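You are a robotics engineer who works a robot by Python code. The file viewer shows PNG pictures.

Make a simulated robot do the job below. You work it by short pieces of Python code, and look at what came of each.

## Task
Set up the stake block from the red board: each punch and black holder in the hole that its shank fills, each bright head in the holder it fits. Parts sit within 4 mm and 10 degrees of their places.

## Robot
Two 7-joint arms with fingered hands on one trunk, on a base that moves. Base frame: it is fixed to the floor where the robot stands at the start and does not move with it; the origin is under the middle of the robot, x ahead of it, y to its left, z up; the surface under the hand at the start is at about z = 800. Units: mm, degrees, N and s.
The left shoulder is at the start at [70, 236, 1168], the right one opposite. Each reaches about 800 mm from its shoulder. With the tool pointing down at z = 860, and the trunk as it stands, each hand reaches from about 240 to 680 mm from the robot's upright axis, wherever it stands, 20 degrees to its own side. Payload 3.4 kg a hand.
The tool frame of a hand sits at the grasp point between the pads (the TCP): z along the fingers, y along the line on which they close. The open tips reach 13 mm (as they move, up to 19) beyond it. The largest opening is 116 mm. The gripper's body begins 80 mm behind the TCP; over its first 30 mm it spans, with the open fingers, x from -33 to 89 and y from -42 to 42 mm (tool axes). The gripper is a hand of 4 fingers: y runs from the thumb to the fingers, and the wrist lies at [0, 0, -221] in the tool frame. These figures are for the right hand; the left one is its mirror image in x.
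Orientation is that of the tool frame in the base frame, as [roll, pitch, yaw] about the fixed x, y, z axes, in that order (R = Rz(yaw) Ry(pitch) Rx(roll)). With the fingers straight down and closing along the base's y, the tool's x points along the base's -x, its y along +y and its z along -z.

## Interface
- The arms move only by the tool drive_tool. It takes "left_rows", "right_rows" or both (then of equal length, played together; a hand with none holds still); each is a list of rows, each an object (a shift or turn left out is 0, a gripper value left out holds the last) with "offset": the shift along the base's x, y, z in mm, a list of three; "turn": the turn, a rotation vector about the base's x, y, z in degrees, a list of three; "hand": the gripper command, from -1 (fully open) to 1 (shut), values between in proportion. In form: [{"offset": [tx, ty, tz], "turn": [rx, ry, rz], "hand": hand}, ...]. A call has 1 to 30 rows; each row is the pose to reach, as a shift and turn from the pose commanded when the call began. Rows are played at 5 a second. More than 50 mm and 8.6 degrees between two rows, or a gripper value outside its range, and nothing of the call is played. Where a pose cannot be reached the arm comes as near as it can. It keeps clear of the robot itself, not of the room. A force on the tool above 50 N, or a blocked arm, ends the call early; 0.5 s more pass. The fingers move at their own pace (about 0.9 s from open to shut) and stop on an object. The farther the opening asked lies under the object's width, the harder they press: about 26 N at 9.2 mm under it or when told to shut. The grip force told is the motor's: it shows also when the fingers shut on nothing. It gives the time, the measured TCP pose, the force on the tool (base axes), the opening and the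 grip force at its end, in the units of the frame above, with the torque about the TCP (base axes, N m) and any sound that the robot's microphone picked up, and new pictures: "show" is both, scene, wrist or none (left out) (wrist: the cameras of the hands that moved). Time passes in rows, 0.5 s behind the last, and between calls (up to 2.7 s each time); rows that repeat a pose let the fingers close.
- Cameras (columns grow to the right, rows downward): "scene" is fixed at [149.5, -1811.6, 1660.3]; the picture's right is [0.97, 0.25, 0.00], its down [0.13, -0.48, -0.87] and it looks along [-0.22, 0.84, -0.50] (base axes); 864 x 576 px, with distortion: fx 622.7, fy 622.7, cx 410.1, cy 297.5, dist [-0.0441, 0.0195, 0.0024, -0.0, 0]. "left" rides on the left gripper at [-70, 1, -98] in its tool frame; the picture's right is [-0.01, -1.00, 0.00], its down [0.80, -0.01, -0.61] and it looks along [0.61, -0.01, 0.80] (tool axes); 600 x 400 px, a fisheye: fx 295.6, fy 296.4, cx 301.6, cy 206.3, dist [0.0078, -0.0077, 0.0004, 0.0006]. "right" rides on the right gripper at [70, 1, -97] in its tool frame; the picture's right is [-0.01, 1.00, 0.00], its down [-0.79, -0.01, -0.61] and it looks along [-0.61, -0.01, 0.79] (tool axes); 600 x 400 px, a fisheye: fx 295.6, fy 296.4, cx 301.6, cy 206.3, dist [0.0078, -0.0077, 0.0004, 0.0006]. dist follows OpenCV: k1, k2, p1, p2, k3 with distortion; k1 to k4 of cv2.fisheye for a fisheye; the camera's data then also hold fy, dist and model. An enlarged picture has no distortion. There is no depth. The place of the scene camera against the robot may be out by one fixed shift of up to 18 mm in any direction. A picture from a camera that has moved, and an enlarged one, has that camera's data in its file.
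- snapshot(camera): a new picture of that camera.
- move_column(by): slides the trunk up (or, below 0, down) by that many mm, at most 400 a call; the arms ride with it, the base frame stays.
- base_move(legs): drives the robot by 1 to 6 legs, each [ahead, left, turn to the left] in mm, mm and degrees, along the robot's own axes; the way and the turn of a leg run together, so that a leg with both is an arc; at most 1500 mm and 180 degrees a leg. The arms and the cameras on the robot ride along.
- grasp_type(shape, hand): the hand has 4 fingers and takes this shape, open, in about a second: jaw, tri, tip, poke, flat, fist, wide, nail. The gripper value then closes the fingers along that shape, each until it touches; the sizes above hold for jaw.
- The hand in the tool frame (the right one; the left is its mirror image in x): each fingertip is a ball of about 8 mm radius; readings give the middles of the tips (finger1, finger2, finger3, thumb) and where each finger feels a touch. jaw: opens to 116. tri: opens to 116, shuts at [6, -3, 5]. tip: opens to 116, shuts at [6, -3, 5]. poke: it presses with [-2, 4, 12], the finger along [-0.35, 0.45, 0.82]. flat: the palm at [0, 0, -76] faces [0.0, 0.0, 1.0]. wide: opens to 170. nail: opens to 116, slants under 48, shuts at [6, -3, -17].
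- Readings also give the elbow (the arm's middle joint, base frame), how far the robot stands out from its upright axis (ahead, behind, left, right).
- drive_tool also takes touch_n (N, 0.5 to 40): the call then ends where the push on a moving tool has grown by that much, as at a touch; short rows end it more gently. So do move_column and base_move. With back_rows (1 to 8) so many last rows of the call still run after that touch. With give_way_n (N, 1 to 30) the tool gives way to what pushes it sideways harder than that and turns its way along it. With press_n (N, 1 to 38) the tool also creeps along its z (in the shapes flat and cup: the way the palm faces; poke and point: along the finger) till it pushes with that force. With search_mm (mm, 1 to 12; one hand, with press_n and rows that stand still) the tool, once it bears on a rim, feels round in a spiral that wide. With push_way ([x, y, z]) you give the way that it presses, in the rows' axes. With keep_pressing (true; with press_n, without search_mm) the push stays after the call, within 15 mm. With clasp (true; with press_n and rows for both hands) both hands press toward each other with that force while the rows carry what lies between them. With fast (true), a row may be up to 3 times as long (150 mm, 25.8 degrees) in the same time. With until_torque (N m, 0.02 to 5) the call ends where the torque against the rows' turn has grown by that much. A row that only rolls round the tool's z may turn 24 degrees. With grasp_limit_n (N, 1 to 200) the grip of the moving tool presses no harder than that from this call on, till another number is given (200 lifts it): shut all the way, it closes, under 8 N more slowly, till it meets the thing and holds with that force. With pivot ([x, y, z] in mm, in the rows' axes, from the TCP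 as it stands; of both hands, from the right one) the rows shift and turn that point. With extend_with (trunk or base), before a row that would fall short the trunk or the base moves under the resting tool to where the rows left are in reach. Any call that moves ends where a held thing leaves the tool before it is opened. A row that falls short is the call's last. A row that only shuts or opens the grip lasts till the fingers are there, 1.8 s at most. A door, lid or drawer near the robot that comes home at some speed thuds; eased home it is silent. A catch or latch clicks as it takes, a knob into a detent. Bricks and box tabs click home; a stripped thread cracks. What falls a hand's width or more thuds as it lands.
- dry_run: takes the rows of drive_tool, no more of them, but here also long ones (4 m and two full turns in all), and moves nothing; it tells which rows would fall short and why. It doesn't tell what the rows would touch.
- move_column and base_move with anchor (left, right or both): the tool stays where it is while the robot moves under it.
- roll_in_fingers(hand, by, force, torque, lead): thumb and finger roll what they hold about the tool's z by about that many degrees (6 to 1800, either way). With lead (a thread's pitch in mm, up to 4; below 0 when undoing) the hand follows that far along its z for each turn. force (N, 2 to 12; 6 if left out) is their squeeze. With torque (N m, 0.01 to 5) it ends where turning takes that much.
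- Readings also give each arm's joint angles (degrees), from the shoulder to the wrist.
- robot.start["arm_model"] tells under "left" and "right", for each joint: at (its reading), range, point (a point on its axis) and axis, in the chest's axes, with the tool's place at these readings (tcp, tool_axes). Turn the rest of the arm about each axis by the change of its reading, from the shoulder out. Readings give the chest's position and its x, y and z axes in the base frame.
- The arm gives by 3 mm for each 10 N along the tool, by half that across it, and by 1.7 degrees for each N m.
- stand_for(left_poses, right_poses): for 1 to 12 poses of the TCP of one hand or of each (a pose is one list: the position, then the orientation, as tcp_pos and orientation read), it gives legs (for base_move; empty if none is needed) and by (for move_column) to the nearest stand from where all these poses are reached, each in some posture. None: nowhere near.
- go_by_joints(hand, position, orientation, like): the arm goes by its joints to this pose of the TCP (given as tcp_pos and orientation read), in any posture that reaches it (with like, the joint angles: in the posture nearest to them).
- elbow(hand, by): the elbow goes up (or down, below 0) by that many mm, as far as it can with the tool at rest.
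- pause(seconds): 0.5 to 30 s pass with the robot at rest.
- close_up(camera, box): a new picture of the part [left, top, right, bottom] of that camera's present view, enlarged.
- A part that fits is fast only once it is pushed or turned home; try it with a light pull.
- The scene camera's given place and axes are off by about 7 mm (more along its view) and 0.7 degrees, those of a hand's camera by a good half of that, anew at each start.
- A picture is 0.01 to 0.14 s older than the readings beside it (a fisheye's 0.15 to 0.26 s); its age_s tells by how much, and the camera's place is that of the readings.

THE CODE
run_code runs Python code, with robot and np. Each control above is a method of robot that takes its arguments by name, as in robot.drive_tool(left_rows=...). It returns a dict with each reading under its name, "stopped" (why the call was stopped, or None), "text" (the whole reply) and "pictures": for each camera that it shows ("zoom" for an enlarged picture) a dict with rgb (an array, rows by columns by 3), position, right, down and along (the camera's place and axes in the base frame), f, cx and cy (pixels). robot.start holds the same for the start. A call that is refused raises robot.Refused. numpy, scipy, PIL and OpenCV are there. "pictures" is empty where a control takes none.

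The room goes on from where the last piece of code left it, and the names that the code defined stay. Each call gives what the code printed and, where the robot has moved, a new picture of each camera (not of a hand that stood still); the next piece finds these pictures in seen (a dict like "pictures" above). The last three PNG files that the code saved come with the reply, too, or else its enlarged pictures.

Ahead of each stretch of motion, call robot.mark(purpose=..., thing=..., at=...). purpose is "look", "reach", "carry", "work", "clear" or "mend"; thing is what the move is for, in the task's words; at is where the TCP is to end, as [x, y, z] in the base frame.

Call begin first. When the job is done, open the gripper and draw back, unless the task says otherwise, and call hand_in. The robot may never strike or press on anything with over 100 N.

Request:
begin()

```text
The code runs in /workdir/runs/start0.
time_s: 0.0
left_tcp_pos: [438.4, 121.8, 1133.7]
left_orientation: [180.0, 0.0, 180.0]
left_contact_force: [0.5, 1.0, -0.5]
left_ft_torque: [0.01, 0.02, 0.05]
left_opening: 115.8
left_gripper_force: 0.1
left_shape: jaw
left_fingertips: [[-19.3, 66.1, 5.1], [19.1, 66.0, 4.9], [19.2, -65.8, 4.3], [-19.4, -65.7, 5.2]]
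left_joint angles: [102.7, 33.9, -71.9, 96.8, -75.5, 113.3, -22.4]
left_elbow: [305.4, 366.2, 1230.3]
right_tcp_pos: [425.3, -210.6, 1055.8]
right_orientation: [-179.9, -0.1, -179.9]
right_contact_force: [0.6, 1.5, 0.0]
right_ft_torque: [-0.02, 0.04, 0.02]
right_opening: 116.3
right_gripper_force: 0.0
right_shape: jaw
right_fingertips: [[19.4, 66.0, 4.8], [-18.9, 66.2, 5.8], [-19.3, -66.2, 5.0], [18.5, -66.2, 4.7]]
right_joint angles: [79.4, 50.7, -57.2, 112.1, -87.1, 115.2, 150.2]
right_elbow: [264.1, -429.7, 1146.8]
trunk travel left (down, up): [-675.0, 265.0]
robot x, y, heading: [-4.0, -0.3, 0.2]
stands out: [534.0, 263.0, 437.0, 507.0]
chest position: [3.0, -0.2, 1168.4]
chest axes: [[1.0, 0.0, -0.0029], [0.0, 1.0, 0.0004], [0.0029, -0.0004, 1.0]]
at 0 s; pictures: scene, right, left
```

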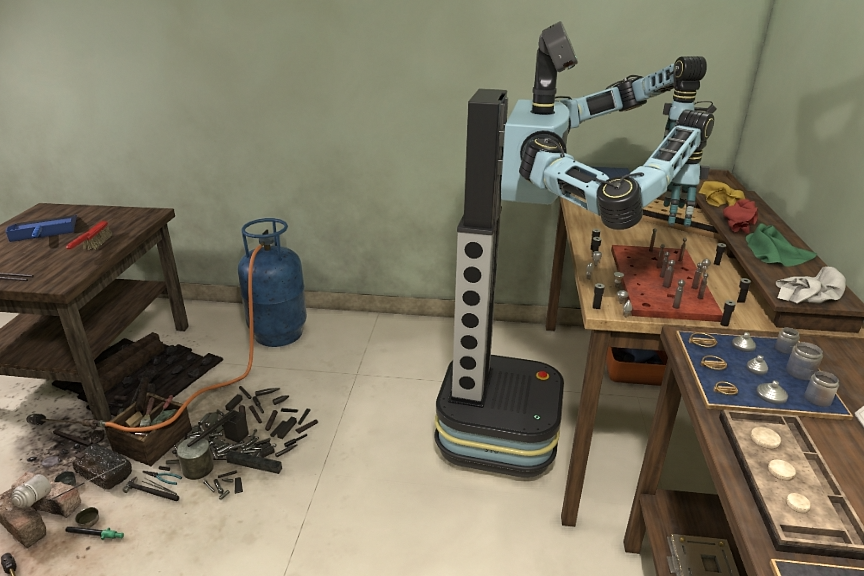

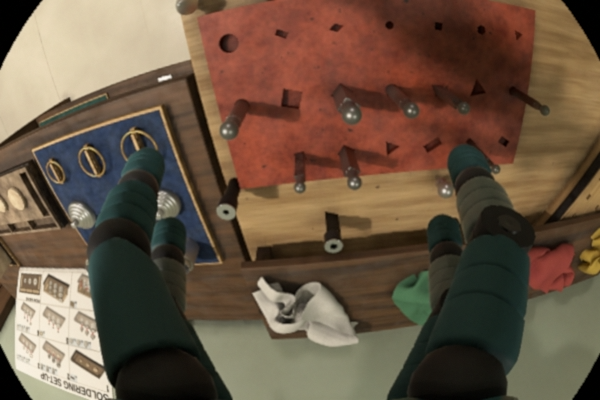

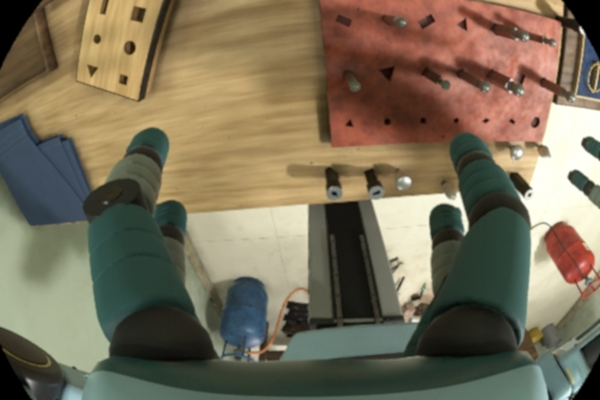

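```python
from PIL import Image
import cv2, os
print(robot.start.keys())
for k,v in robot.start['pictures'].items():
    print(k,{a:(b if a!='rgb' else b.shape) for a,b in v.items()})
print(robot.start['arm_model'])
r=robot.close_up(camera='scene',box=[570,190,786,334])
print(r['text'])
z=r['pictures']['zoom']; print({a:(b if a!='rgb' else b.shape) for a,b in z.items()})
```

```text
dict_keys(['stopped', 'text', 'time_s', 'left_tcp_pos', 'left_orientation', 'left_contact_force', 'left_ft_torque', 'left_opening', 'left_gripper_force', 'left_shape', 'left_fingertips', 'left_joint angles', 'left_elbow', 'right_tcp_pos', 'right_orientation', 'right_contact_force', 'right_ft_torque', 'right_opening', 'right_gripper_force', 'right_shape', 'right_fingertips', 'right_joint angles', 'right_elbow', 'trunk travel left (down, up)', 'robot x, y, heading', 'stands out', 'chest position', 'chest axes', 'pictures', 'arm_model'])
scene {'position': array([  149.5, -1811.6,  1660.3]), 'right': array([0.967 , 0.2547, 0.    ]), 'down': array([ 0.1275, -0.4843, -0.8656]), 'along': array([-0.2204,  0.837 , -0.5008]), 'f': 622.7, 'cx': 410.1, 'cy': 297.5, 'fy': 622.7, 'dist': array([-0.0441,  0.0195,  0.0024, -0.    ,  0.    ]), 'model': 'radial', 'age_s': 0.105, 'rgb': (576, 864, 3)}
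right {'position': array([ 356. , -209.8, 1152.9]), 'right': array([1.07e-02, 1.00e+00, 4.00e-04]), 'down': array([ 0.7954, -0.0088,  0.6059]), 'along': array([ 0.6059, -0.0062, -0.7956]), 'f': 295.6, 'cx': 301.6, 'cy': 206.3, 'fy': 296.4, 'dist': array([ 0.0078, -0.0077,  0.0004,  0.0006]), 'model': 'fisheye', 'age_s': 0.244, 'rgb': (400, 600, 3)}
left {'position': array([ 509.3,  122.7, 1231.1]), 'right': array([ 9.8e-03, -1.0e+00, -5.0e-04]), 'down': array([-0.7944, -0.0082,  0.6074]), 'along': array([-0.6074, -0.0055, -0.7944]), 'f': 295.6, 'cx': 301.6, 'cy': 206.3, 'fy': 296.4, 'dist': array([ 0.0078, -0.0077,  0.0004,  0.0006]), 'model': 'fisheye', 'age_s': 0.159, 'rgb': (400, 600, 3)}
{'left': {'at': [102.71, 33.94, -71.86, 96.8, -75.54, 113.27, -22.43], 'range': [[-66.0, 170.0], [-23.0, 147.0], [-147.0, 147.0], [2.0, 144.0], [-164.0, 164.0], [-115.0, 115.0], [-172.0, 172.0]], 'point': [[66.7, 169.6, 0.2], [66.7, 236.5, 0.2], [133.0, 282.3, 15.3], [300.7, 366.6, 62.8], [359.1, 297.4, 108.0], [431.2, 122.2, 190.0], [431.4, 122.2, 135.0]], 'axis': [[0.0, -1.0, 0.0004], [-0.2228, 0.0004, 0.9749], [-0.8088, -0.5584, -0.1846], [0.3811, -0.2586, -0.8876], [-0.349, 0.8488, -0.3971], [0.9242, 0.382, 0.0043], [-0.0048, 0.0004, 1.0]], 'slides': [False, False, False, False, False, False, False], 'tcp': [432.2, 122.2, -31.4], 'tool_axes': [[-1.0, -0.0005, -0.0048], [-0.0005, 1.0, -0.0004], [0.0048, -0.0004, -1.0]]}, 'right': {'at': [79.37, 50.67, -57.17, 112.14, -87.11, 115.2, 150.16], 'range': [[-66.0, 170.0], [-23.0, 147.0], [-147.0, 147.0], [2.0, 144.0], [-164.0, 164.0], [-115.0, 115.0], [-172.0, 172.0]], 'point': [[66.7, -168.8, 0.3], [66.7, -235.7, 0.4], [117.8, -299.1, -9.1], [258.3, -432.0, -19.2], [326.3, -370.5, 23.8], [418.9, -208.5, 112.0], [419.1, -208.5, 57.0]],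 'axis': [[0.0, -1.0, 0.0004], [-0.1817, -0.0004, -0.9834], [0.6233, -0.7735, -0.1149], [-0.2597, -0.3433, 0.9026], [0.4484, 0.785, 0.4275], [-0.8673, 0.4977, -0.0043], [0.0048, -0.0004, -1.0]], 'slides': [False, False, False, False, False, False, False], 'tcp': [419.9, -208.6, -109.4], 'tool_axes': [[-1.0, 0.0001, -0.0048], [0.0001, 1.0, -0.0004], [0.0048, -0.0004, -1.0]]}}
3.90 times; it has an f, cx and cy of its own
{'position': array([  149.5, -1811.6,  1660.3]), 'right': array([0.967 , 0.2547, 0.    ]), 'down': array([ 0.1275, -0.4843, -0.8656]), 'along': array([-0.2204,  0.837 , -0.5008]), 'f': 2429.0, 'cx': -625.5, 'cy': 430.9, 'age_s': 0.105, 'rgb': (576, 864, 3)}
at 0 s; pictures: 002_zoom.png
```

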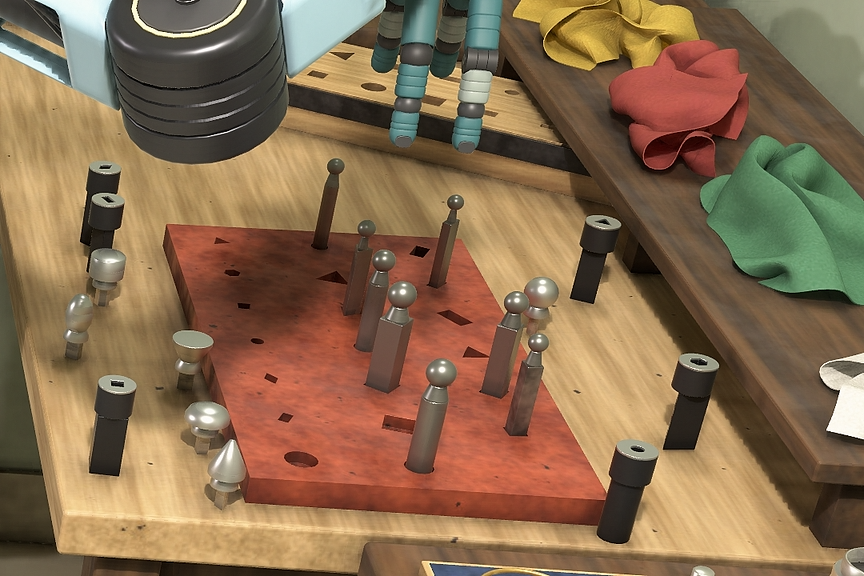

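```python
def save(p,name):
    Image.fromarray(p['rgb']).save(name)
r=robot.close_up(camera='left',box=[0,0,240,160]); save(r['pictures']['zoom'],'a1.png')
r=robot.close_up(camera='left',box=[300,0,600,200]); save(r['pictures']['zoom'],'a2.png')
r=robot.close_up(camera='right',box=[180,0,570,260]); save(r['pictures']['zoom'],'a3.png')
```

```text
at 0 s; pictures: a1.png, a2.png, a3.png
```

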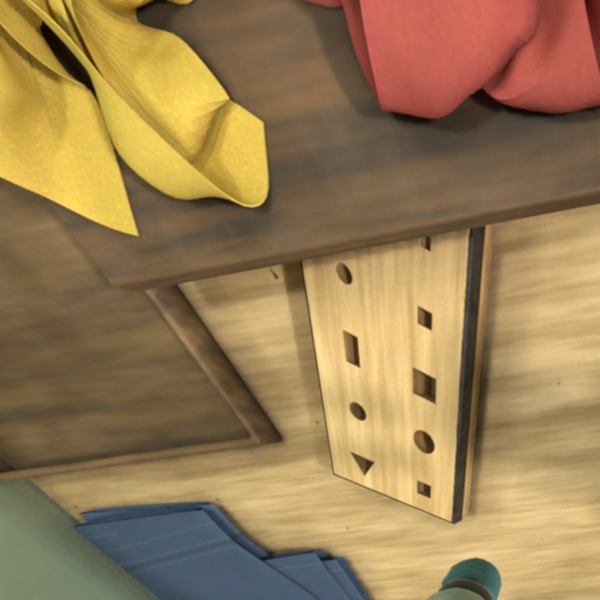

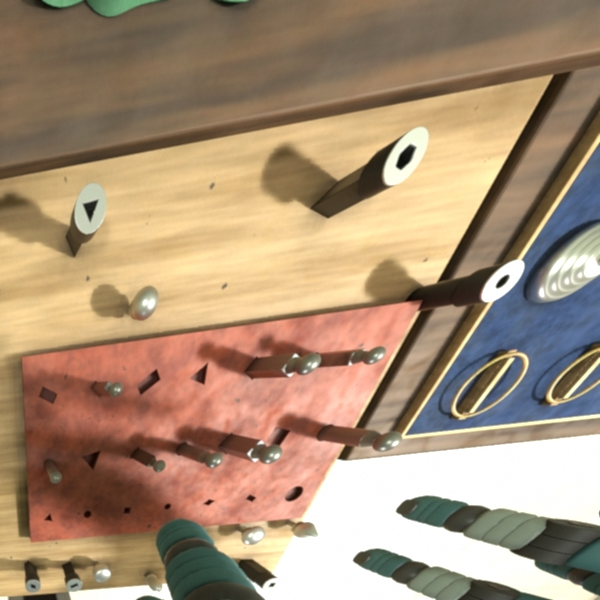

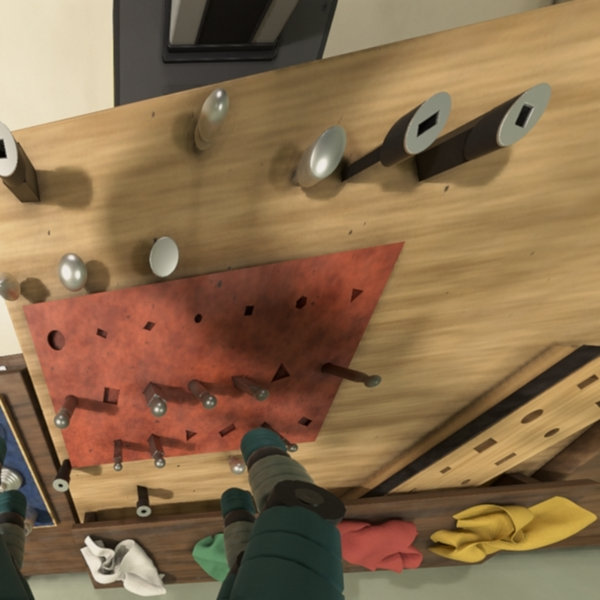

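```python
import pickle
def cam_ray(p,u,v):
    u=np.asarray(u,float); v=np.asarray(v,float)
    m=p.get('model',None)
    fy=p.get('fy',p['f'])
    x=(u-p['cx'])/p['f']; y=(v-p['cy'])/fy
    if m=='fisheye':
        td=np.hypot(x,y); k=p['dist']; t=td.copy()
        for i in range(20):
            t=td/(1+k[0]*t**2+k[1]*t**4+k[2]*t**6+k[3]*t**8)
        s=np.where(td>1e-9,np.sin(t)/np.maximum(td,1e-9),1)
        d=np.stack([x*s,y*s,np.cos(t)],-1)
    elif m=='radial':
        K=np.array([[p['f'],0,p['cx']],[0,fy,p['cy']],[0,0,1]])
        q=cv2.undistortPoints(np.stack([u,v],-1).reshape(-1,1,2),K,p['dist']).reshape(u.shape+(2,))
        d=np.concatenate([q,np.ones(u.shape+(1,))],-1)
    else:
        d=np.stack([x,y,np.ones_like(x)],-1)
    R=np.stack([p['right'],p['down'],p['along']],1)
    d=d@R.T
    return d/np.linalg.norm(d,axis=-1,keepdims=True)
def on_z(p,u,v,z):
    d=cam_ray(p,u,v); t=(z-p['position'][2])/d[...,2]
    return p['position']+d*t[...,None]
def proj(p,X):
    X=np.asarray(X,float)
    R=np.stack([p['right'],p['down'],p['along']],1)
    c=(X-p['position'])@np.linalg.inv(R).T
    m=p.get('model',None); fy=p.get('fy',p['f'])
    if m=='fisheye':
        r=np.hypot(c[...,0],c[...,1]); t=np.arctan2(r,c[...,2]); k=p['dist']
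        td=t*(1+k[0]*t**2+k[1]*t**4+k[2]*t**6+k[3]*t**8)
        x=c[...,0]/np.maximum(r,1e-9)*td; y=c[...,1]/np.maximum(r,1e-9)*td
    else:
        x=c[...,0]/c[...,2]; y=c[...,1]/c[...,2]
        if m=='radial':
            k=p['dist']; r2=x*x+y*y; s=1+k[0]*r2+k[1]*r2**2+k[4]*r2**3
            x,y=x*s+2*k[2]*x*y+k[3]*(r2+2*x*x), y*s+k[2]*(r2+2*y*y)+2*k[3]*x*y
    return np.stack([x*p['f']+p['cx'],y*fy+p['cy']],-1)
def tri(obs):
    A=np.zeros((3,3)); b=np.zeros(3); L=[]
    for p,u,v in obs:
        d=cam_ray(p,u,v); M=np.eye(3)-np.outer(d,d); A+=M; b+=M@p['position']; L.append((M,p['position']))
    X=np.linalg.solve(A,b)
    return X,[float(np.linalg.norm(M@(X-c))) for M,c in L]
def meta(p): return {a:(np.round(b,4) if a not in('rgb','model') else (b.shape if a=='rgb' else b)) for a,b in p.items()}
def zoom(cam,box,name=None):
    r=robot.close_up(camera=cam,box=[int(b) for b in box]); z=r['pictures']['zoom']
    if name: save(z,name)
    return z
S0=robot.start['pictures']
z1=zoom('left',[70,0,190,110],'a1.png'); print(meta(z1))
z2=zoom('right',[520,120,600,260],'a2.png'); print(meta(z2))
z3=zoom('scene',[600,160,744,256],'a3.png'); print(meta(z3))
```

```text
{'position': array([ 509.3,  122.7, 1231.1]), 'right': array([ 9.8e-03, -1.0e+00, -5.0e-04]), 'down': array([-0.7944, -0.0082,  0.6074]), 'along': array([-0.6074, -0.0055, -0.7944]), 'f': np.float64(678.9), 'cx': np.float64(879.2), 'cy': np.float64(810.6), 'age_s': np.float64(0.159), 'rgb': (600, 600, 3)}
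{'position': array([ 356. , -209.8, 1152.9]), 'right': array([1.07e-02, 1.00e+00, 4.00e-04]), 'down': array([ 0.7954, -0.0088,  0.6059]), 'along': array([ 0.6059, -0.0062, -0.7956]), 'f': np.float64(775.8), 'cx': np.float64(-702.4), 'cy': np.float64(374.5), 'age_s': np.float64(0.244), 'rgb': (600, 600, 3)}
{'position': array([  149.5, -1811.6,  1660.3]), 'right': array([0.967 , 0.2547, 0.    ]), 'down': array([ 0.1275, -0.4843, -0.8656]), 'along': array([-0.2204,  0.837 , -0.5008]), 'f': np.float64(3639.3), 'cx': np.float64(-1115.1), 'cy': np.float64(819.0), 'age_s': np.float64(0.105), 'rgb': (576, 864, 3)}
at 0 s; pictures: a1.png, a2.png, a3.png
```

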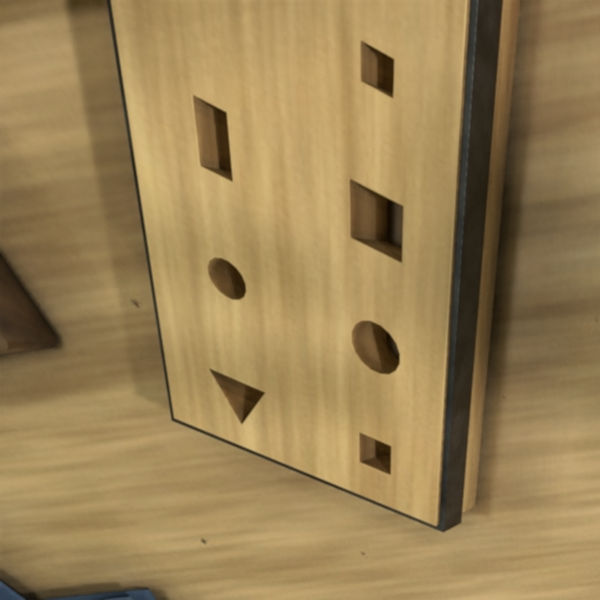

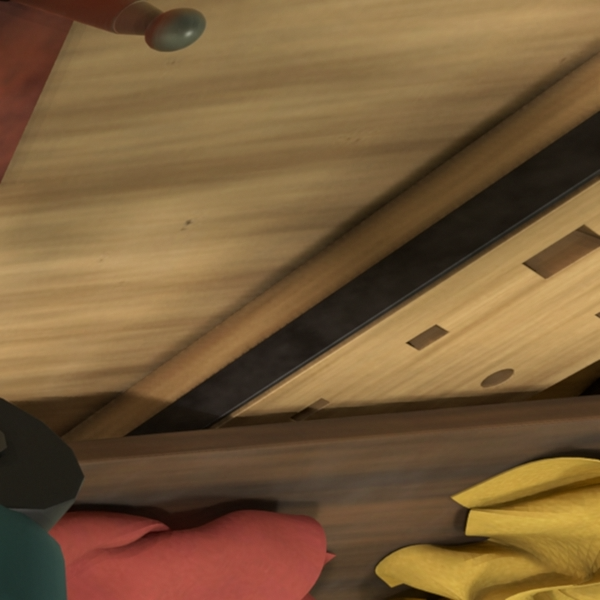

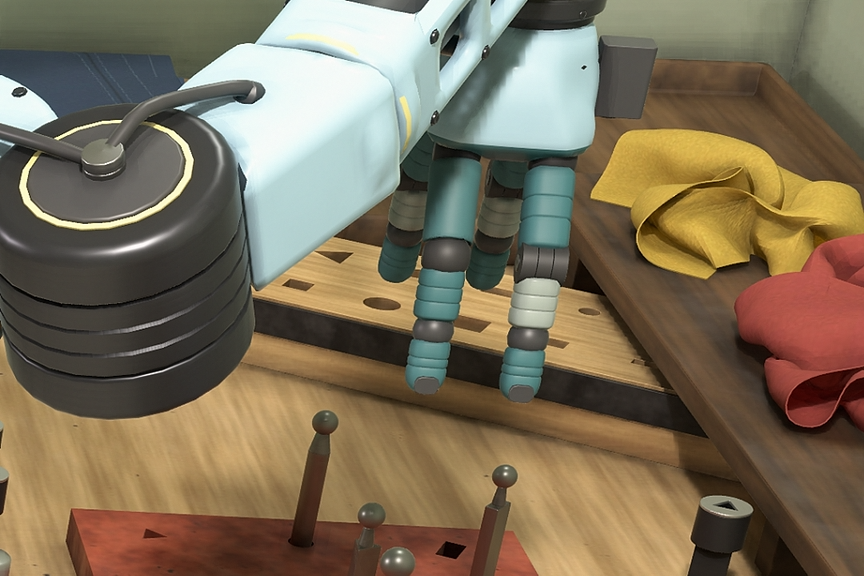

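```python
za=zoom('left',[0,0,240,160],'a1.png')
zb=zoom('right',[180,0,570,260])
zc=zoom('right',[520,60,600,200],'a2.png')
zd=zoom('scene',[570,190,786,334])
print(meta(za),meta(zb),meta(zc))
# block near corner (top), triangle hole, small square
print('smallsq',tri([(z1,376,453),(z3,297,285),(zb,589,381)]))
print('round',tri([(z1,376,347),(z3,382,303),(zb,532,416)]))
print('tri',tri([(z1,238,393),(z3,336,256)]))
print('corner',tri([(z1,440,527),(zb,586,347)]))
print('bigsq',tri([(z1,377,220),(zb,485,446)]))
print('shelf corner',tri([(za,112,285),(z3,573,222)]))
print('board corners',tri([(zb,404,241),(zd,166,225)]),tri([(zb,24,305),(zd,248,478)]),tri([(zb,315,441),(zd,461,238)]))
```

```text
{'position': array([ 509.3,  122.7, 1231.1]), 'right': array([ 9.8e-03, -1.0e+00, -5.0e-04]), 'down': array([-0.7944, -0.0082,  0.6074]), 'along': array([-0.6074, -0.0055, -0.7944]), 'f': np.float64(302.3), 'cx': np.float64(648.2), 'cy': np.float64(648.2), 'age_s': np.float64(0.159), 'rgb': (600, 600, 3)} {'position': array([ 356. , -209.8, 1152.9]), 'right': array([1.07e-02, 1.00e+00, 4.00e-04]), 'down': array([ 0.7954, -0.0088,  0.6059]), 'along': array([ 0.6059, -0.0062, -0.7956]), 'f': np.float64(224.2), 'cx': np.float64(118.9), 'cy': np.float64(480.7), 'age_s': np.float64(0.244), 'rgb': (600, 600, 3)} {'position': array([ 356. , -209.8, 1152.9]), 'right': array([1.07e-02, 1.00e+00, 4.00e-04]), 'down': array([ 0.7954, -0.0088,  0.6059]), 'along': array([ 0.6059, -0.0062, -0.7956]), 'f': np.float64(283.2), 'cx': np.float64(-7.5), 'cy': np.float64(607.1), 'age_s': np.float64(0.244), 'rgb': (600, 600, 3)}
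smallsq (array([440.17948849, 377.36558835, 850.27026765]), [2.3429504784100765, 5.600048893814996, 7.906144017554728])
round (array([485.54626011, 357.79399228, 850.31659516]), [1.658567296510051, 6.070113632122282, 7.461742178554346])
tri (array([469.35023344, 430.3367443 , 849.44682722]), [1.9793518951313305, 1.979351895131351])
corner (array([400.0751628 , 370.24590957, 830.09147291]), [1.3778468195212736, 1.377846819521235])
bigsq (array([527.64998023, 336.03987121, 853.60455452]), [3.8104660384851923, 3.81046603848499])
shelf corner (array([612.52925682, 586.44443427, 830.33386744]), [16.974780131664257, 16.97478013166421])
board corners (array([308.92255977,  79.03505844, 822.22473536]), [6.068430733788921, 6.068430733788792]) (array([ 355.10880165, -320.81185904,  821.09279124]), [4.88727357832169, 4.887273578321678]) (array([539.33062844, 118.65085238, 814.8316449 ]), [4.9871271714179235, 4.987127171418151])
at 0 s; pictures: a1.png, a2.png
```

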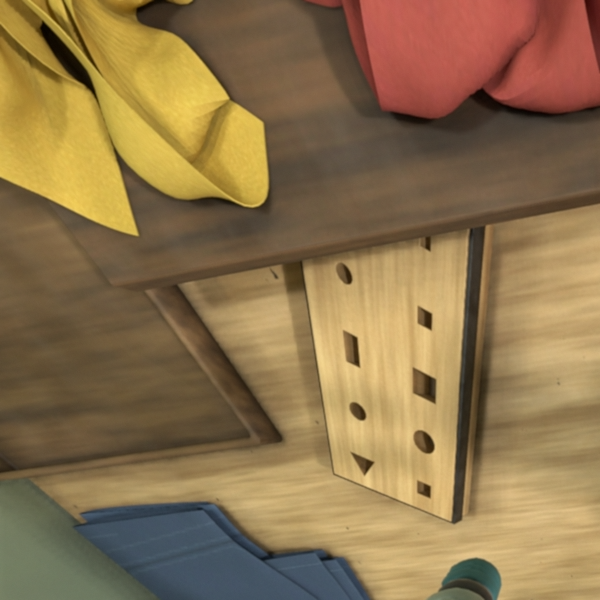

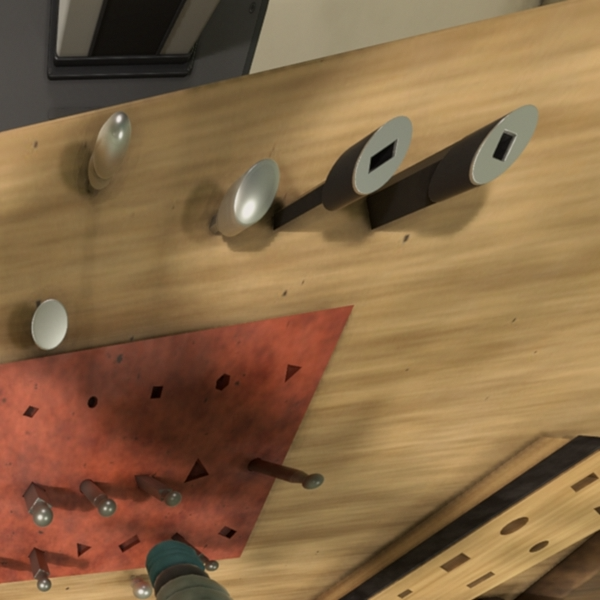

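```python
def ortho(p,x0,x1,y0,y1,z,s=2.0,grid=50,interp=cv2.INTER_CUBIC):
    # image: up = +x, left = +y
    H=int((x1-x0)*s); W=int((y1-y0)*s)
    rr,cc=np.mgrid[0:H,0:W]
    X=np.stack([x1-rr/s,y1-cc/s,np.full(rr.shape,float(z))],-1)
    uv=proj(p,X).astype(np.float32)
    im=cv2.remap(p['rgb'],uv[...,0],uv[...,1],interp)
    if grid:
        for x in range(int(np.ceil(x0/grid))*grid,int(x1)+1,grid):
            r=int((x1-x)*s); cv2.line(im,(0,r),(8,r),(0,255,255),1); cv2.putText(im,str(x),(10,r+4),0,0.4,(0,255,255),1)
            for y in range(int(np.ceil(y0/grid))*grid,int(y1)+1,grid):
                c=int((y1-y)*s); cv2.drawMarker(im,(c,r),(0,255,255),cv2.MARKER_CROSS,5,1)
        for y in range(int(np.ceil(y0/grid))*grid,int(y1)+1,grid):
            c=int((y1-y)*s); cv2.putText(im,str(y),(c-12,12),0,0.4,(0,255,255),1)
    return im
def sv(im,name): Image.fromarray(im).save(name)
sv(ortho(za,300,850,50,650,850,1.5),'a1.png')
sv(ortho(zb,150,750,-400,450,822,1.2),'a2.png')
ze=zoom('scene',[540,140,870,360][:2]+[864,356]); save(ze,'a3.png')
```

```text
at 0 s; pictures: a1.png, a2.png, a3.png
```

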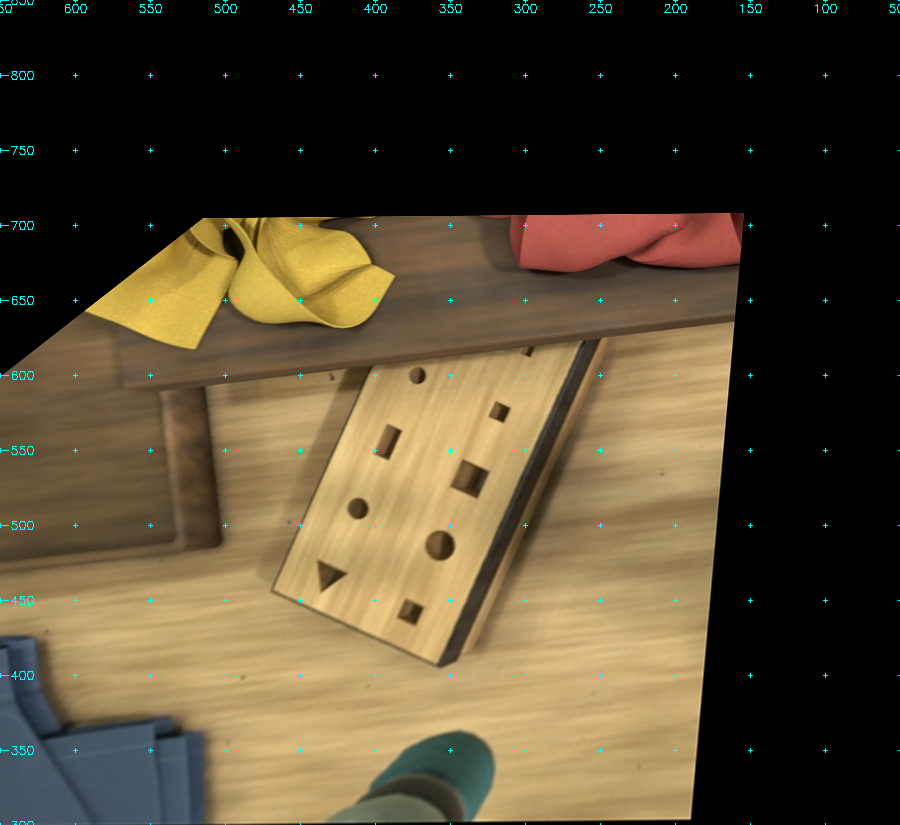

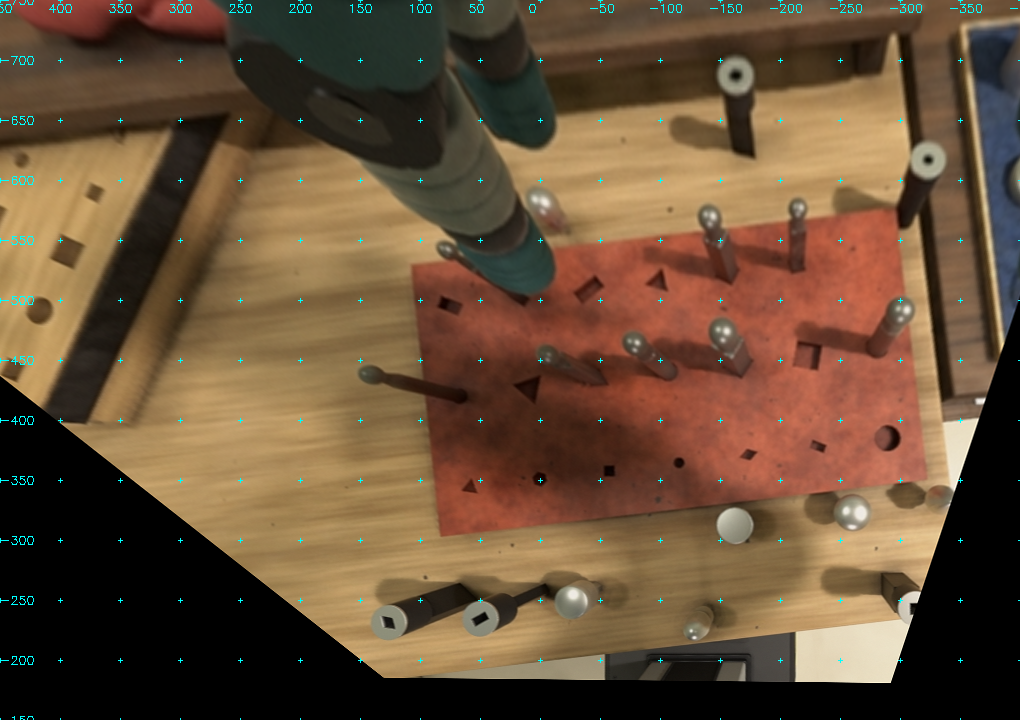

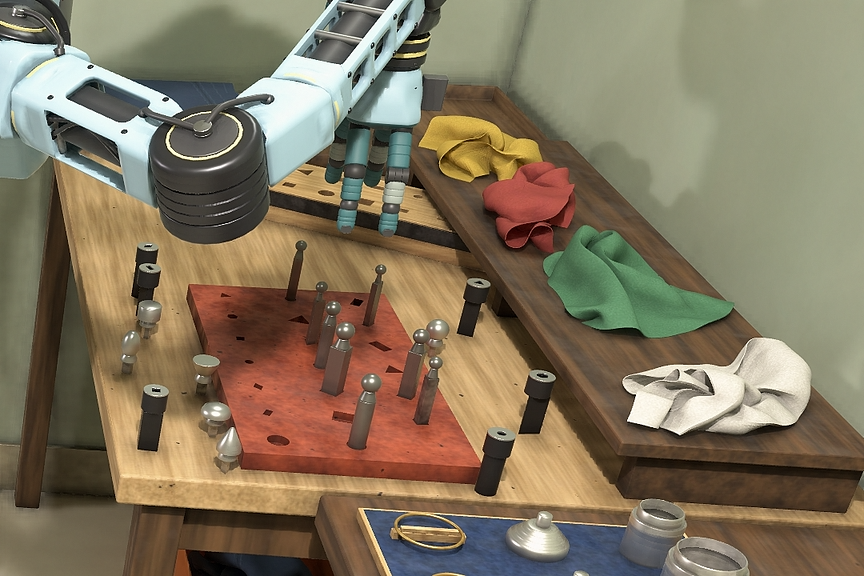

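```python
zf=zoom('scene',[660,205,804,301],'a1.png')
zg=zoom('scene',[420,260,720,460],'a2.png')
zh=zoom('left',[120,180,480,400],'a3.png')
```

```text
at 0 s; pictures: a1.png, a2.png, a3.png
```

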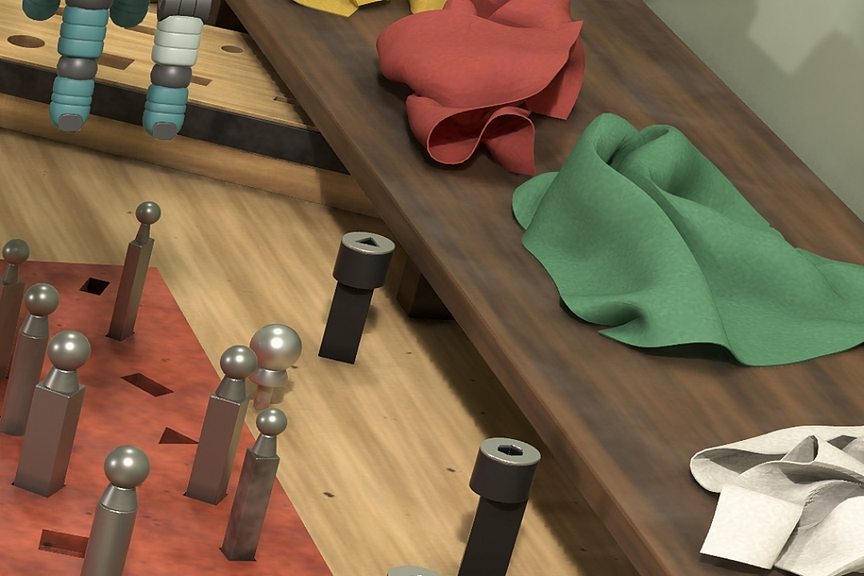

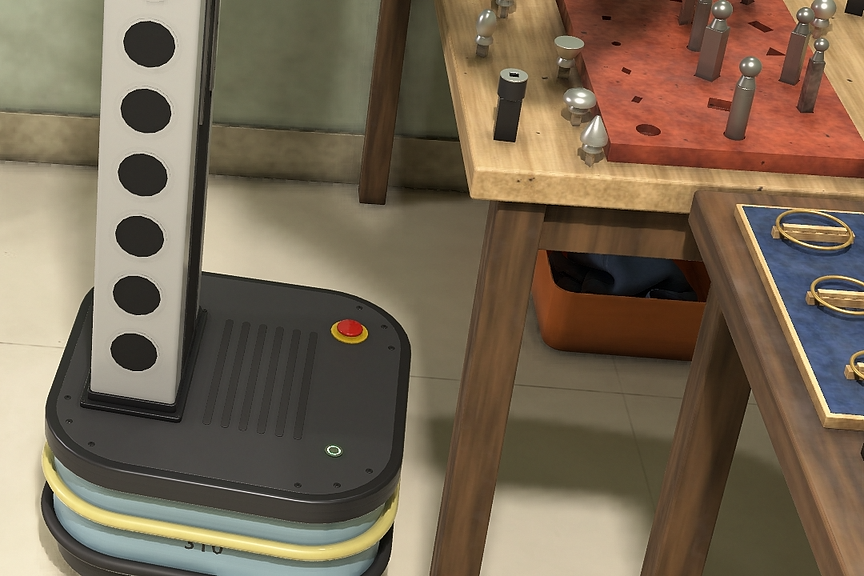

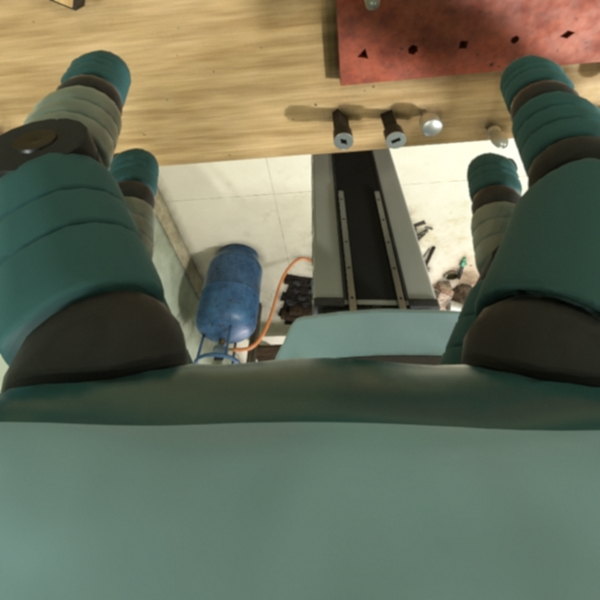

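```python
np.set_printoptions(precision=2,suppress=True,linewidth=160)
print('support',on_z(zf,410,316,800),on_z(zf,397,300,800),on_z(zf,452,319,800))
print('far leg',on_z(zg,372,204,0),'bin',on_z(zg,545,347,0),on_z(zg,690,360,0))
print('near leg',on_z(S0['scene'],568,526,0))
print('table corner',on_z(zg,473,172,800))
print('block base line',on_z(zf,0,128,800),on_z(zf,380,219,800))
print('shelf edge',on_z(zf,240,0,880),on_z(zf,690,576,880))
for z in (870,880,890): print(z,on_z(za,112,285,z),on_z(za,600,190,z),on_z(zf,240,0,z),on_z(zf,690,576,z))
from scipy.spatial.transform import Rotation as Rot
from scipy.optimize import least_squares
AM=robot.start['arm_model']
def fk(side,q,chest=np.array([3.0,-0.2,1168.4]),CA=np.eye(3)):
    m=AM[side]; R=np.eye(3); t=np.zeros(3); pts=[]
    for i in range(7):
        a=np.array(m['axis'][i]); a=a/np.linalg.norm(a); p=np.array(m['point'][i])
        pts.append(R@p+t)
        Ri=Rot.from_rotvec(a*np.radians(q[i]-m['at'][i])).as_matrix()
        t=R@(p-Ri@p)+t; R=R@Ri
    P=R@np.array(m['tcp'])+t; T=R@np.array(m['tool_axes']).T
    return CA@P+chest,CA@T,[CA@p+chest for p in pts]
def Rdown(yaw): return Rot.from_euler('xyz',[180,0,yaw],degrees=True).as_matrix()
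def ik(side,P,R,chest,q0=None,CA=np.eye(3)):
    m=AM[side]; rg=np.array(m['range'])
    if q0 is None: q0=np.array(m['at'])
    q0=np.clip(q0,rg[:,0]+.01,rg[:,1]-.01)
    def f(q):
        p,T,_=fk(side,q,chest,CA)
        return np.r_[p-P,200*Rot.from_matrix(T@R.T).as_rotvec(),0.01*(q-q0)]
    s=least_squares(f,q0,bounds=(rg[:,0],rg[:,1]))
    return s.x,np.linalg.norm(s.fun[:6])
print(fk('left',AM['left']['at'])[:2])
```

```text
support [675.78 127.04 800.  ] [672.46 146.3  800.  ] [696.86 128.85 800.  ]
far leg [163.74 824.51   0.  ] bin [443.7 488.    0. ] [653.83 510.61   0.  ]
near leg [ 298.08 -346.97    0.  ]
table corner [ 242.52 -367.9   800.  ]
block base line [484.44 337.72 800.  ] [681.43 256.26 800.  ]
shelf edge [604.96 372.13 880.  ] [ 697.7  -292.69  880.  ]
870 [587.45 544.2  870.  ] [634.61 157.73 870.  ] [610.8  400.12 870.  ] [ 704.73 -273.22  870.  ]
880 [585.28 532.53 880.  ] [631.14 156.76 880.  ] [604.96 372.13 880.  ] [ 697.7  -292.69  880.  ]
890 [583.12 520.86 890.  ] [627.67 155.79 890.  ] [599.13 344.15 890.  ] [ 690.68 -312.16  890.  ]
(array([ 435.2,  122. , 1137. ]), array([[-1., -0.,  0.],
       [-0.,  1., -0.],
       [-0., -0., -1.]]))
at 0 s; pictures: none, as the robot has not moved
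```

```python
picks=np.array([(255,62),(255,0),(265,-290),(570,-305),(625,-170),(600,45),(240,-140),(340,-320),(420,65),(460,-282)],float)
d=np.array([np.cos(np.radians(-24)),np.sin(np.radians(-24))])
def holes_for(shift):
    a=np.array([442,377])+shift; b=np.array([466,431])+shift
    return np.array([a,b,a+300*d,b+300*d])
def evalstand(bx,by,hd,dz,shift,verbose=False):
    CA=Rot.from_euler('z',hd,degrees=True).as_matrix(); chest=np.array([bx,by,1168.4+dz])+CA@np.array([7,0,0])
    rg=np.array(AM['right']['range']); out=[]
    pts=[(p,z) for p in picks for z in (835,1000)]+[(p,z) for p in holes_for(shift) for z in (880,1000)]
    for p,z in pts:
        q,e=ik('right',np.array([p[0],p[1],z]),Rdown(0+hd),chest,np.array([50,40,-40,90,-60,80,0.]),CA)
        mg=np.minimum(q-rg[:,0],rg[:,1]-q)[:6]
        sh=chest+CA@np.array([66.7,-235.7,0]); dist=np.linalg.norm(np.array([p[0],p[1],z+221])-sh)
        out.append((e,mg.min(),dist))
        if verbose: print(p,z,round(e,1),q.round(0),round(dist))
    out=np.array(out); return out[:,0].max(),out[:,1].min(),out[:,2].min(),out[:,2].max()
shift=np.array([-194,-46])
for st in [(60,200,0,0),(40,180,20,0),(20,170,30,0),(20,170,30,60),(40,150,30,60),(0,150,40,60)]:
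    print(st,np.round(evalstand(*st,shift),1))
evalstand(20,170,30,60,shift,True)
```

```text
(60, 200, 0, 0) [ 69.    0.  136.9 524.9]
(40, 180, 20, 0) [110.8   0.   85.3 490.4]
(20, 170, 30, 0) [120.8   0.   75.  492.9]
(20, 170, 30, 60) [121.7   0.   53.9 510. ]
(40, 150, 30, 60) [132.3   0.   38.3 483.6]
(0, 150, 40, 60) [124.    0.   50.5 514.2]
[255.  62.] 835 38.9 [   1.   67.  -62.  144. -147.   85.  -17.] 190
[255.  62.] 1000 104.0 [ 50.  57. -60. 144. -85. 113.  -4.] 80
[255.   0.] 835 49.3 [ -19.   93.  -50.  144. -145.   52.  -19.] 180
[255.   0.] 1000 121.7 [ -2. 143. -32. 144. -40.  49. -86.] 54
[ 265. -290.] 835 0.0 [  14.  124. -115.  118. -125.   -9.  -68.] 346
[ 265. -290.] 1000 55.5 [  10.  147. -103.  119.  -19.   35. -172.] 300
[ 570. -305.] 835 0.0 [  33.   98.  -82.   68.  -60.   50. -131.] 510
[ 570. -305.] 1000 0.0 [  54.  114.  -73.   80.  -73.   76. -124.] 480
[ 625. -170.] 835 0.0 [  29.   88.  -59.   77.  -84.   60. -103.] 489
[ 625. -170.] 1000 0.0 [  45.  101.  -54.   87.  -82.   82. -102.] 457
[600.  45.] 835 0.0 [  40.   70.  -60.   94. -107.   74.  -68.] 436
[600.  45.] 1000 0.0 [ 51.  76. -47. 104. -97.  97. -66.] 401
[ 240. -140.] 835 6.1 [  40.  130. -128.  144. -161.   24.  -41.] 227
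[ 240. -140.] 1000 94.9 [  48.  147.  -90.  144.  -76.   65. -100.] 148
[ 340. -320.] 835 0.0 [  58.  133. -121.  107.  -76.   33. -131.] 391
[ 340. -320.] 1000 21.7 [  12.  147.  -97.  111.  -16.   40. -172.] 351
[420.  65.] 835 0.0 [  27.   82.  -64.  133. -122.   69.  -35.] 285
[420.  65.] 1000 4.9 [ 42.  94. -45. 144. -89.  86. -39.] 227
[ 460. -282.] 835 0.0 [  46.  116. -102.   98.  -71.   38. -119.] 421
[ 460. -282.] 1000 0.0 [  63.  136.  -85.  108.  -76.   71. -119.] 385
[248. 331.] 880 0.0 [  59.   15.  -91.  116. -121.   95.   10.] 355
[248. 331.] 1000 0.0 [  73.   12.  -80.  122. -101.  104.   17.] 332
[272. 385.] 880 0.0 [  63.    8.  -90.  102. -117.   92.    4.] 409
[272. 385.] 1000 0.0 [  76.    7.  -80.  107. -101.  101.    8.] 389
[522.06 208.98] 880 0.0 [  54.   51.  -69.  104. -113.   88.  -41.] 402
[522.06 208.98] 1000 0.0 [  64.   52.  -61.  109. -102.  103.  -38.] 381
[546.06 262.98] 880 0.0 [  61.   39.  -74.   90. -112.   87.  -42.] 450
[546.06 262.98] 1000 0.0 [  71.   41.  -67.   95. -103.  102.  -40.] 432
at 0 s; pictures: none, as the robot has not moved
```

```python
import json, time
ST=dict(robot.start)
LOG=[]
def upd(r):
    for k,v in r.items():
        if k not in('pictures','text'): ST[k]=v
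    return r
def pose(side):
    return np.array(ST[side+'_tcp_pos'],float), Rot.from_euler('xyz',ST[side+'_orientation'],degrees=True).as_matrix()
def brief(r,side):
    print('t',r.get('time_s'),'stop',r.get('stopped'),'| pos',r[side+'_tcp_pos'],'ori',r[side+'_orientation'],'F',r[side+'_contact_force'],'open',r[side+'_opening'],'gf',r[side+'_gripper_force'],'q',r[side+'_joint angles'])
def plan(side,wps,Rend=None,hand=None,vmax=42,wmax=7.5,blend=40,turn_span=(0,1),hand_span=(0,1),hand0=None,rotvec=None,acc=14,vend=None):
    """rows through waypoints with rounded corners and eased speed"""
    P0,R0=pose(side)
    pts=[P0]+[np.array(w,float) for w in wps]
    dense=[pts[0]]
    for i in range(1,len(pts)-1):
        a,b,c=pts[i-1],pts[i],pts[i+1]
        bl=blend[i-1] if hasattr(blend,'__len__') else blend
        la,lc=np.linalg.norm(b-a),np.linalg.norm(c-b)
        ra=min(bl,la*(0.5 if i>1 else 1)); rc=min(bl,lc*(0.5 if i<len(pts)-2 else 1))
        s=b+(a-b)/max(la,1e-9)*ra; e=b+(c-b)/max(lc,1e-9)*rc
        for t in np.linspace(0,1,16): dense.append((1-t)**2*s+2*t*(1-t)*b+t*t*e)
    dense.append(pts[-1]); dense=np.array(dense)
    sl=np.r_[0,np.cumsum(np.linalg.norm(np.diff(dense,axis=0),axis=1))]; Lt=sl[-1]
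    rv=np.zeros(3) if Rend is None else np.degrees(Rot.from_matrix(Rend@R0.T).as_rotvec())
    if rotvec is not None: rv=np.array(rotvec,float)
    ang=np.linalg.norm(rv)
    def prof(n):
        k=np.arange(n)+0.5; na=max(1.0,min(vmax/acc,n/2))
        w=np.minimum(1,np.minimum((k+.3)/na,(n-k+.3)/na)); return np.cumsum(w)/w.sum()
    def sub(u,sp): return np.clip((u-sp[0])/(sp[1]-sp[0]),0,1)
    for n in range(1,200):
        u=prof(n); du=np.diff(np.r_[0,u]); tu=sub(u,turn_span)
        if du.max()*Lt<=vmax and np.diff(np.r_[0,tu]).max()*ang<=wmax: break
    rows=[]
    for ui,ti in zip(u,tu):
        p=np.array([np.interp(ui*Lt,sl,dense[:,j]) for j in range(3)]) if Lt>1e-6 else P0
        row={'offset':[float(x) for x in p-P0],'turn':[float(x) for x in rv*ti]}
        if hand is not None:
            row['hand']=float(hand if hand0 is None else hand0+(hand-hand0)*sub(ui,hand_span))
        rows.append(row)
    return rows
def drive(side,rows,show='none',**kw):
    out=None
    while rows:
        part,rest=rows[:30],rows[30:]
        out=upd(robot.drive_tool(**{side+'_rows':part},**({'show':show} if (show!='none' and not rest) else {}),**kw))
        if out['stopped'] or not rest: break
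        o=np.array(part[-1].get('offset',[0,0,0])); t=Rot.from_rotvec(part[-1].get('turn',[0,0,0]),degrees=True)
        rows=[dict(r,offset=[float(x) for x in np.array(r['offset'])-o],turn=[float(x) for x in (Rot.from_rotvec(r['turn'],degrees=True)*t.inv()).as_rotvec(degrees=True)]) for r in rest]
    brief(out,side); return out
def dry(side,rows):
    r=robot.dry_run(**{side+'_rows':rows[:30]}); print(r['text']); return r
# block axis from hole centres
hA=on_z(z1,np.array([376,376,377,377.]),np.array([453,347,220,68.]),850); print(hA)
cn=on_z(z1,np.array([172,443.]),np.array([420,531.]),850); print(cn,np.linalg.norm(cn[1]-cn[0]))
dd=hA[-1]-hA[0]; yawb=np.degrees(np.arctan2(dd[1],dd[0])); print(yawb)
dd/=np.linalg.norm(dd); G=cn.mean(0)+45*dd; print(G)
rows=plan('left',[[G[0],G[1],1000],[G[0],G[1],930]],Rdown(180+yawb),blend=60)
dry('left',rows)
robot.mark(purpose='reach',thing='stake block',at=[float(G[0]),float(G[1]),836.0])
r=upd(robot.grasp_type(shape='wide',hand='left')); print(r['left_fingertips'],r['left_opening'])
r=drive('left',rows)
```

```text
[[442.17 375.87 850.  ]
 [486.54 356.41 850.  ]
 [531.33 336.35 850.  ]
 [575.75 316.9  850.  ]]
[[455.78 469.65 850.  ]
 [404.73 356.41 850.  ]] 124.21760892504496
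-23.817335535254152
[471.42 394.86 850.  ]
every row is in reach
left fingertips at the last pose, as now bent (base frame): [[514.0, 448.0, 926.0], [480.0, 463.0, 926.0], [426.0, 342.0, 926.0], [461.0, 327.0, 926.0]]
[[-19.0, 92.9, -12.6], [19.2, 92.8, -12.8], [19.1, -94.0, -13.4], [-18.8, -94.0, -13.1]] 169.8
t 4.7 stop None | pos [469.7, 396.7, 932.2] ori [-179.9, -0.1, 156.4] F [-0.1, -0.1, 0.0] open 170.0 gf 0.0 q [88.4, 72.8, -90.8, 96.2, -90.7, 87.7, -90.3]
at 5 s; pictures: scene, left
```

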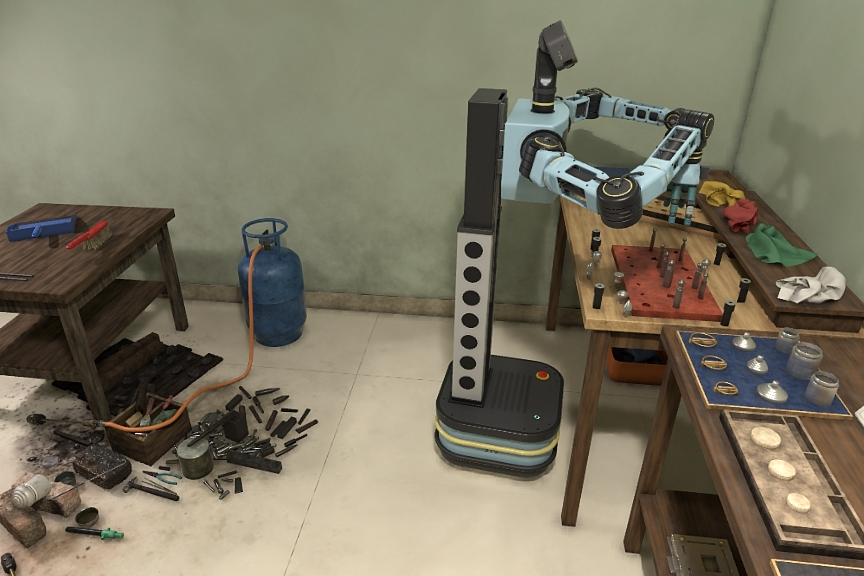

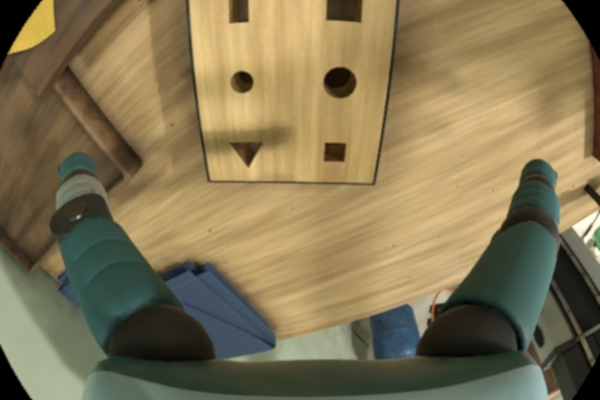

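```python
zl2=zoom('left',[180,0,420,200],'a1.png'); print(meta(zl2))
sv(ortho(zl2,380,620,280,500,850,3,grid=20),'a2.png')
sv(ortho(z1,380,620,280,500,850,3,grid=20),'a3.png')
```

```text
{'position': array([ 534.6,  368.6, 1028.1]), 'right': array([-0.39, -0.92,  0.  ]), 'down': array([-0.73,  0.31,  0.61]), 'along': array([-0.56,  0.24, -0.79]), 'f': np.float64(573.4), 'cx': np.float64(304.4), 'cy': np.float64(563.6), 'age_s': np.float64(0.188), 'rgb': (600, 600, 3)}
at 5 s; pictures: a1.png, a2.png, a3.png
```

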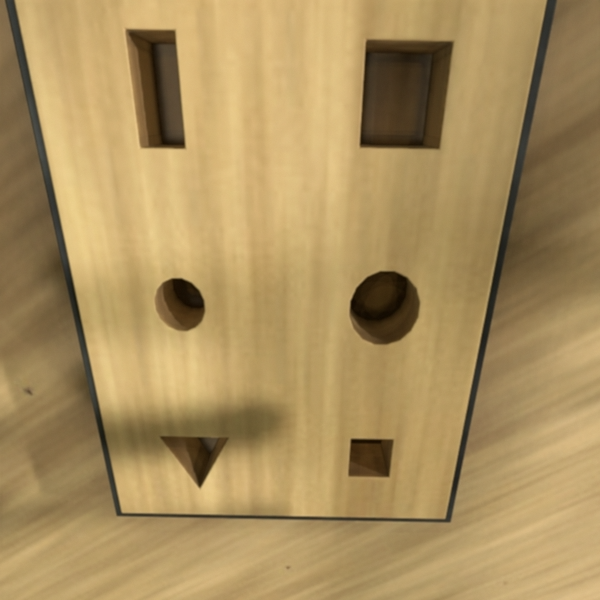

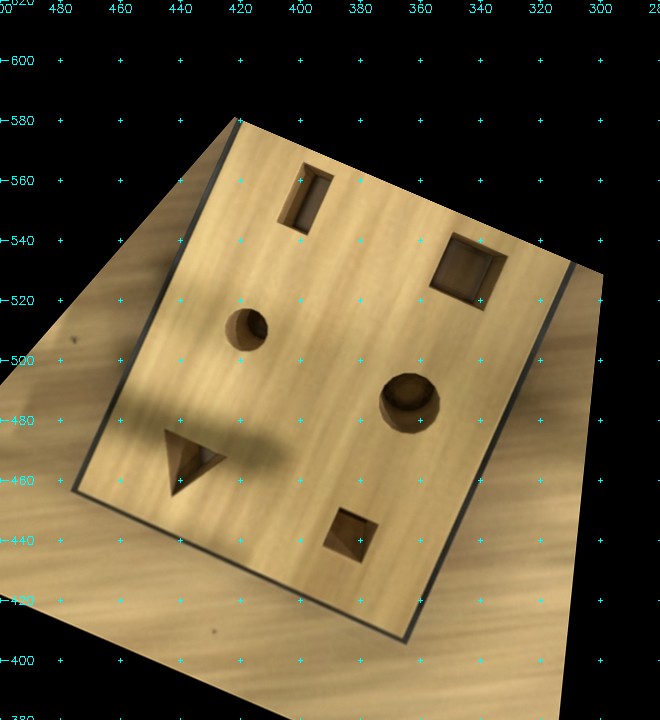

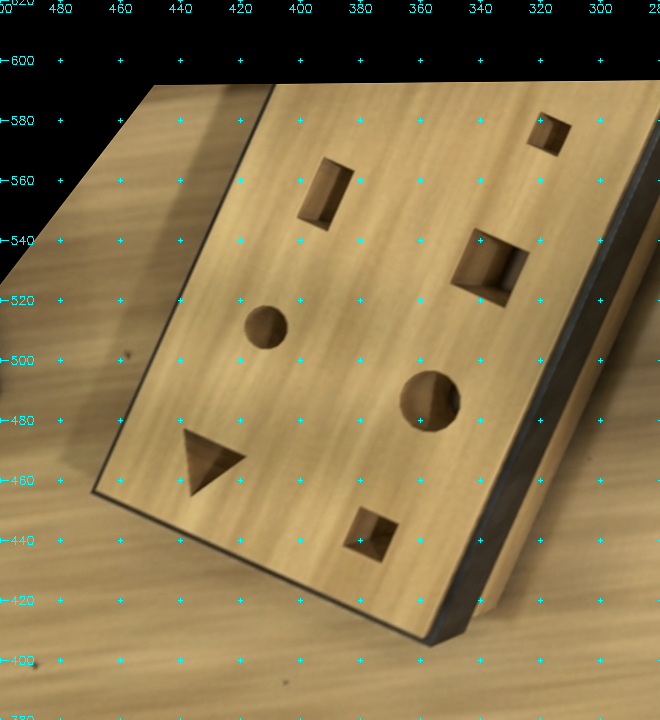

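```python
pairs=[((172,420),(117,515)),((443,531),(451,521)),((210,370),(161,436)),((264,393),(229,437)),((243,423),(199,488)),((350,179),(367,40)),((403,205),(453,41)),((402,262),(440,148)),((351,236),(360,147)),((193,95),(126,29)),((233,181),(186,149))]
for a,b in pairs: print(tri([(z1,*a),(zl2,*b)]))
print('speck',tri([(z1,203,541),(zl2,288,567)]),tri([(z1,135,303),(zl2,28,391)]))
print(ST['chest position'],ST['robot x, y, heading'])
```

```text
(array([453.15, 481.39, 839.13]), [1.6713441195728547, 1.671344119572777])
(array([400.88, 363.17, 841.23]), [1.7028734524440052, 1.702873452443952])
(array([474.83, 448.45, 839.67]), [1.2758180715969198, 1.2758180715968817])
(array([465.62, 426.14, 841.23]), [1.2729805147367224, 1.272980514736559])
(array([451.82, 445.85, 839.74]), [2.040603925012149, 2.040603925012123])
(array([544.07, 347.75, 839.84]), [0.9309836780114045, 0.9309836780113399])
(array([535.82, 328.57, 840.2 ]), [1.0955647198504825, 1.095564719850336])
(array([516.57, 336.96, 840.51]), [1.1528887864745543, 1.1528887864745287])
(array([525.2 , 356.31, 839.44]), [1.2886495069095085, 1.28864950690923])
(array([569.04, 401.1 , 837.14]), [0.7016315047247059, 0.701631504725016])
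(array([542.98, 399.55, 837.34]), [1.133355667904591, 1.1333556679045913])
speck (array([427.32, 422.06, 901.38]), [16.827341029732676, 16.827341029732498]) (array([499.53, 508.17, 793.79]), [1.5453584758320422, 1.5453584758319205])
[2.7, 1.0, 1170.9] [-4.0, -0.3, 0.2]
at 5 s; pictures: none, as the robot has not moved
```

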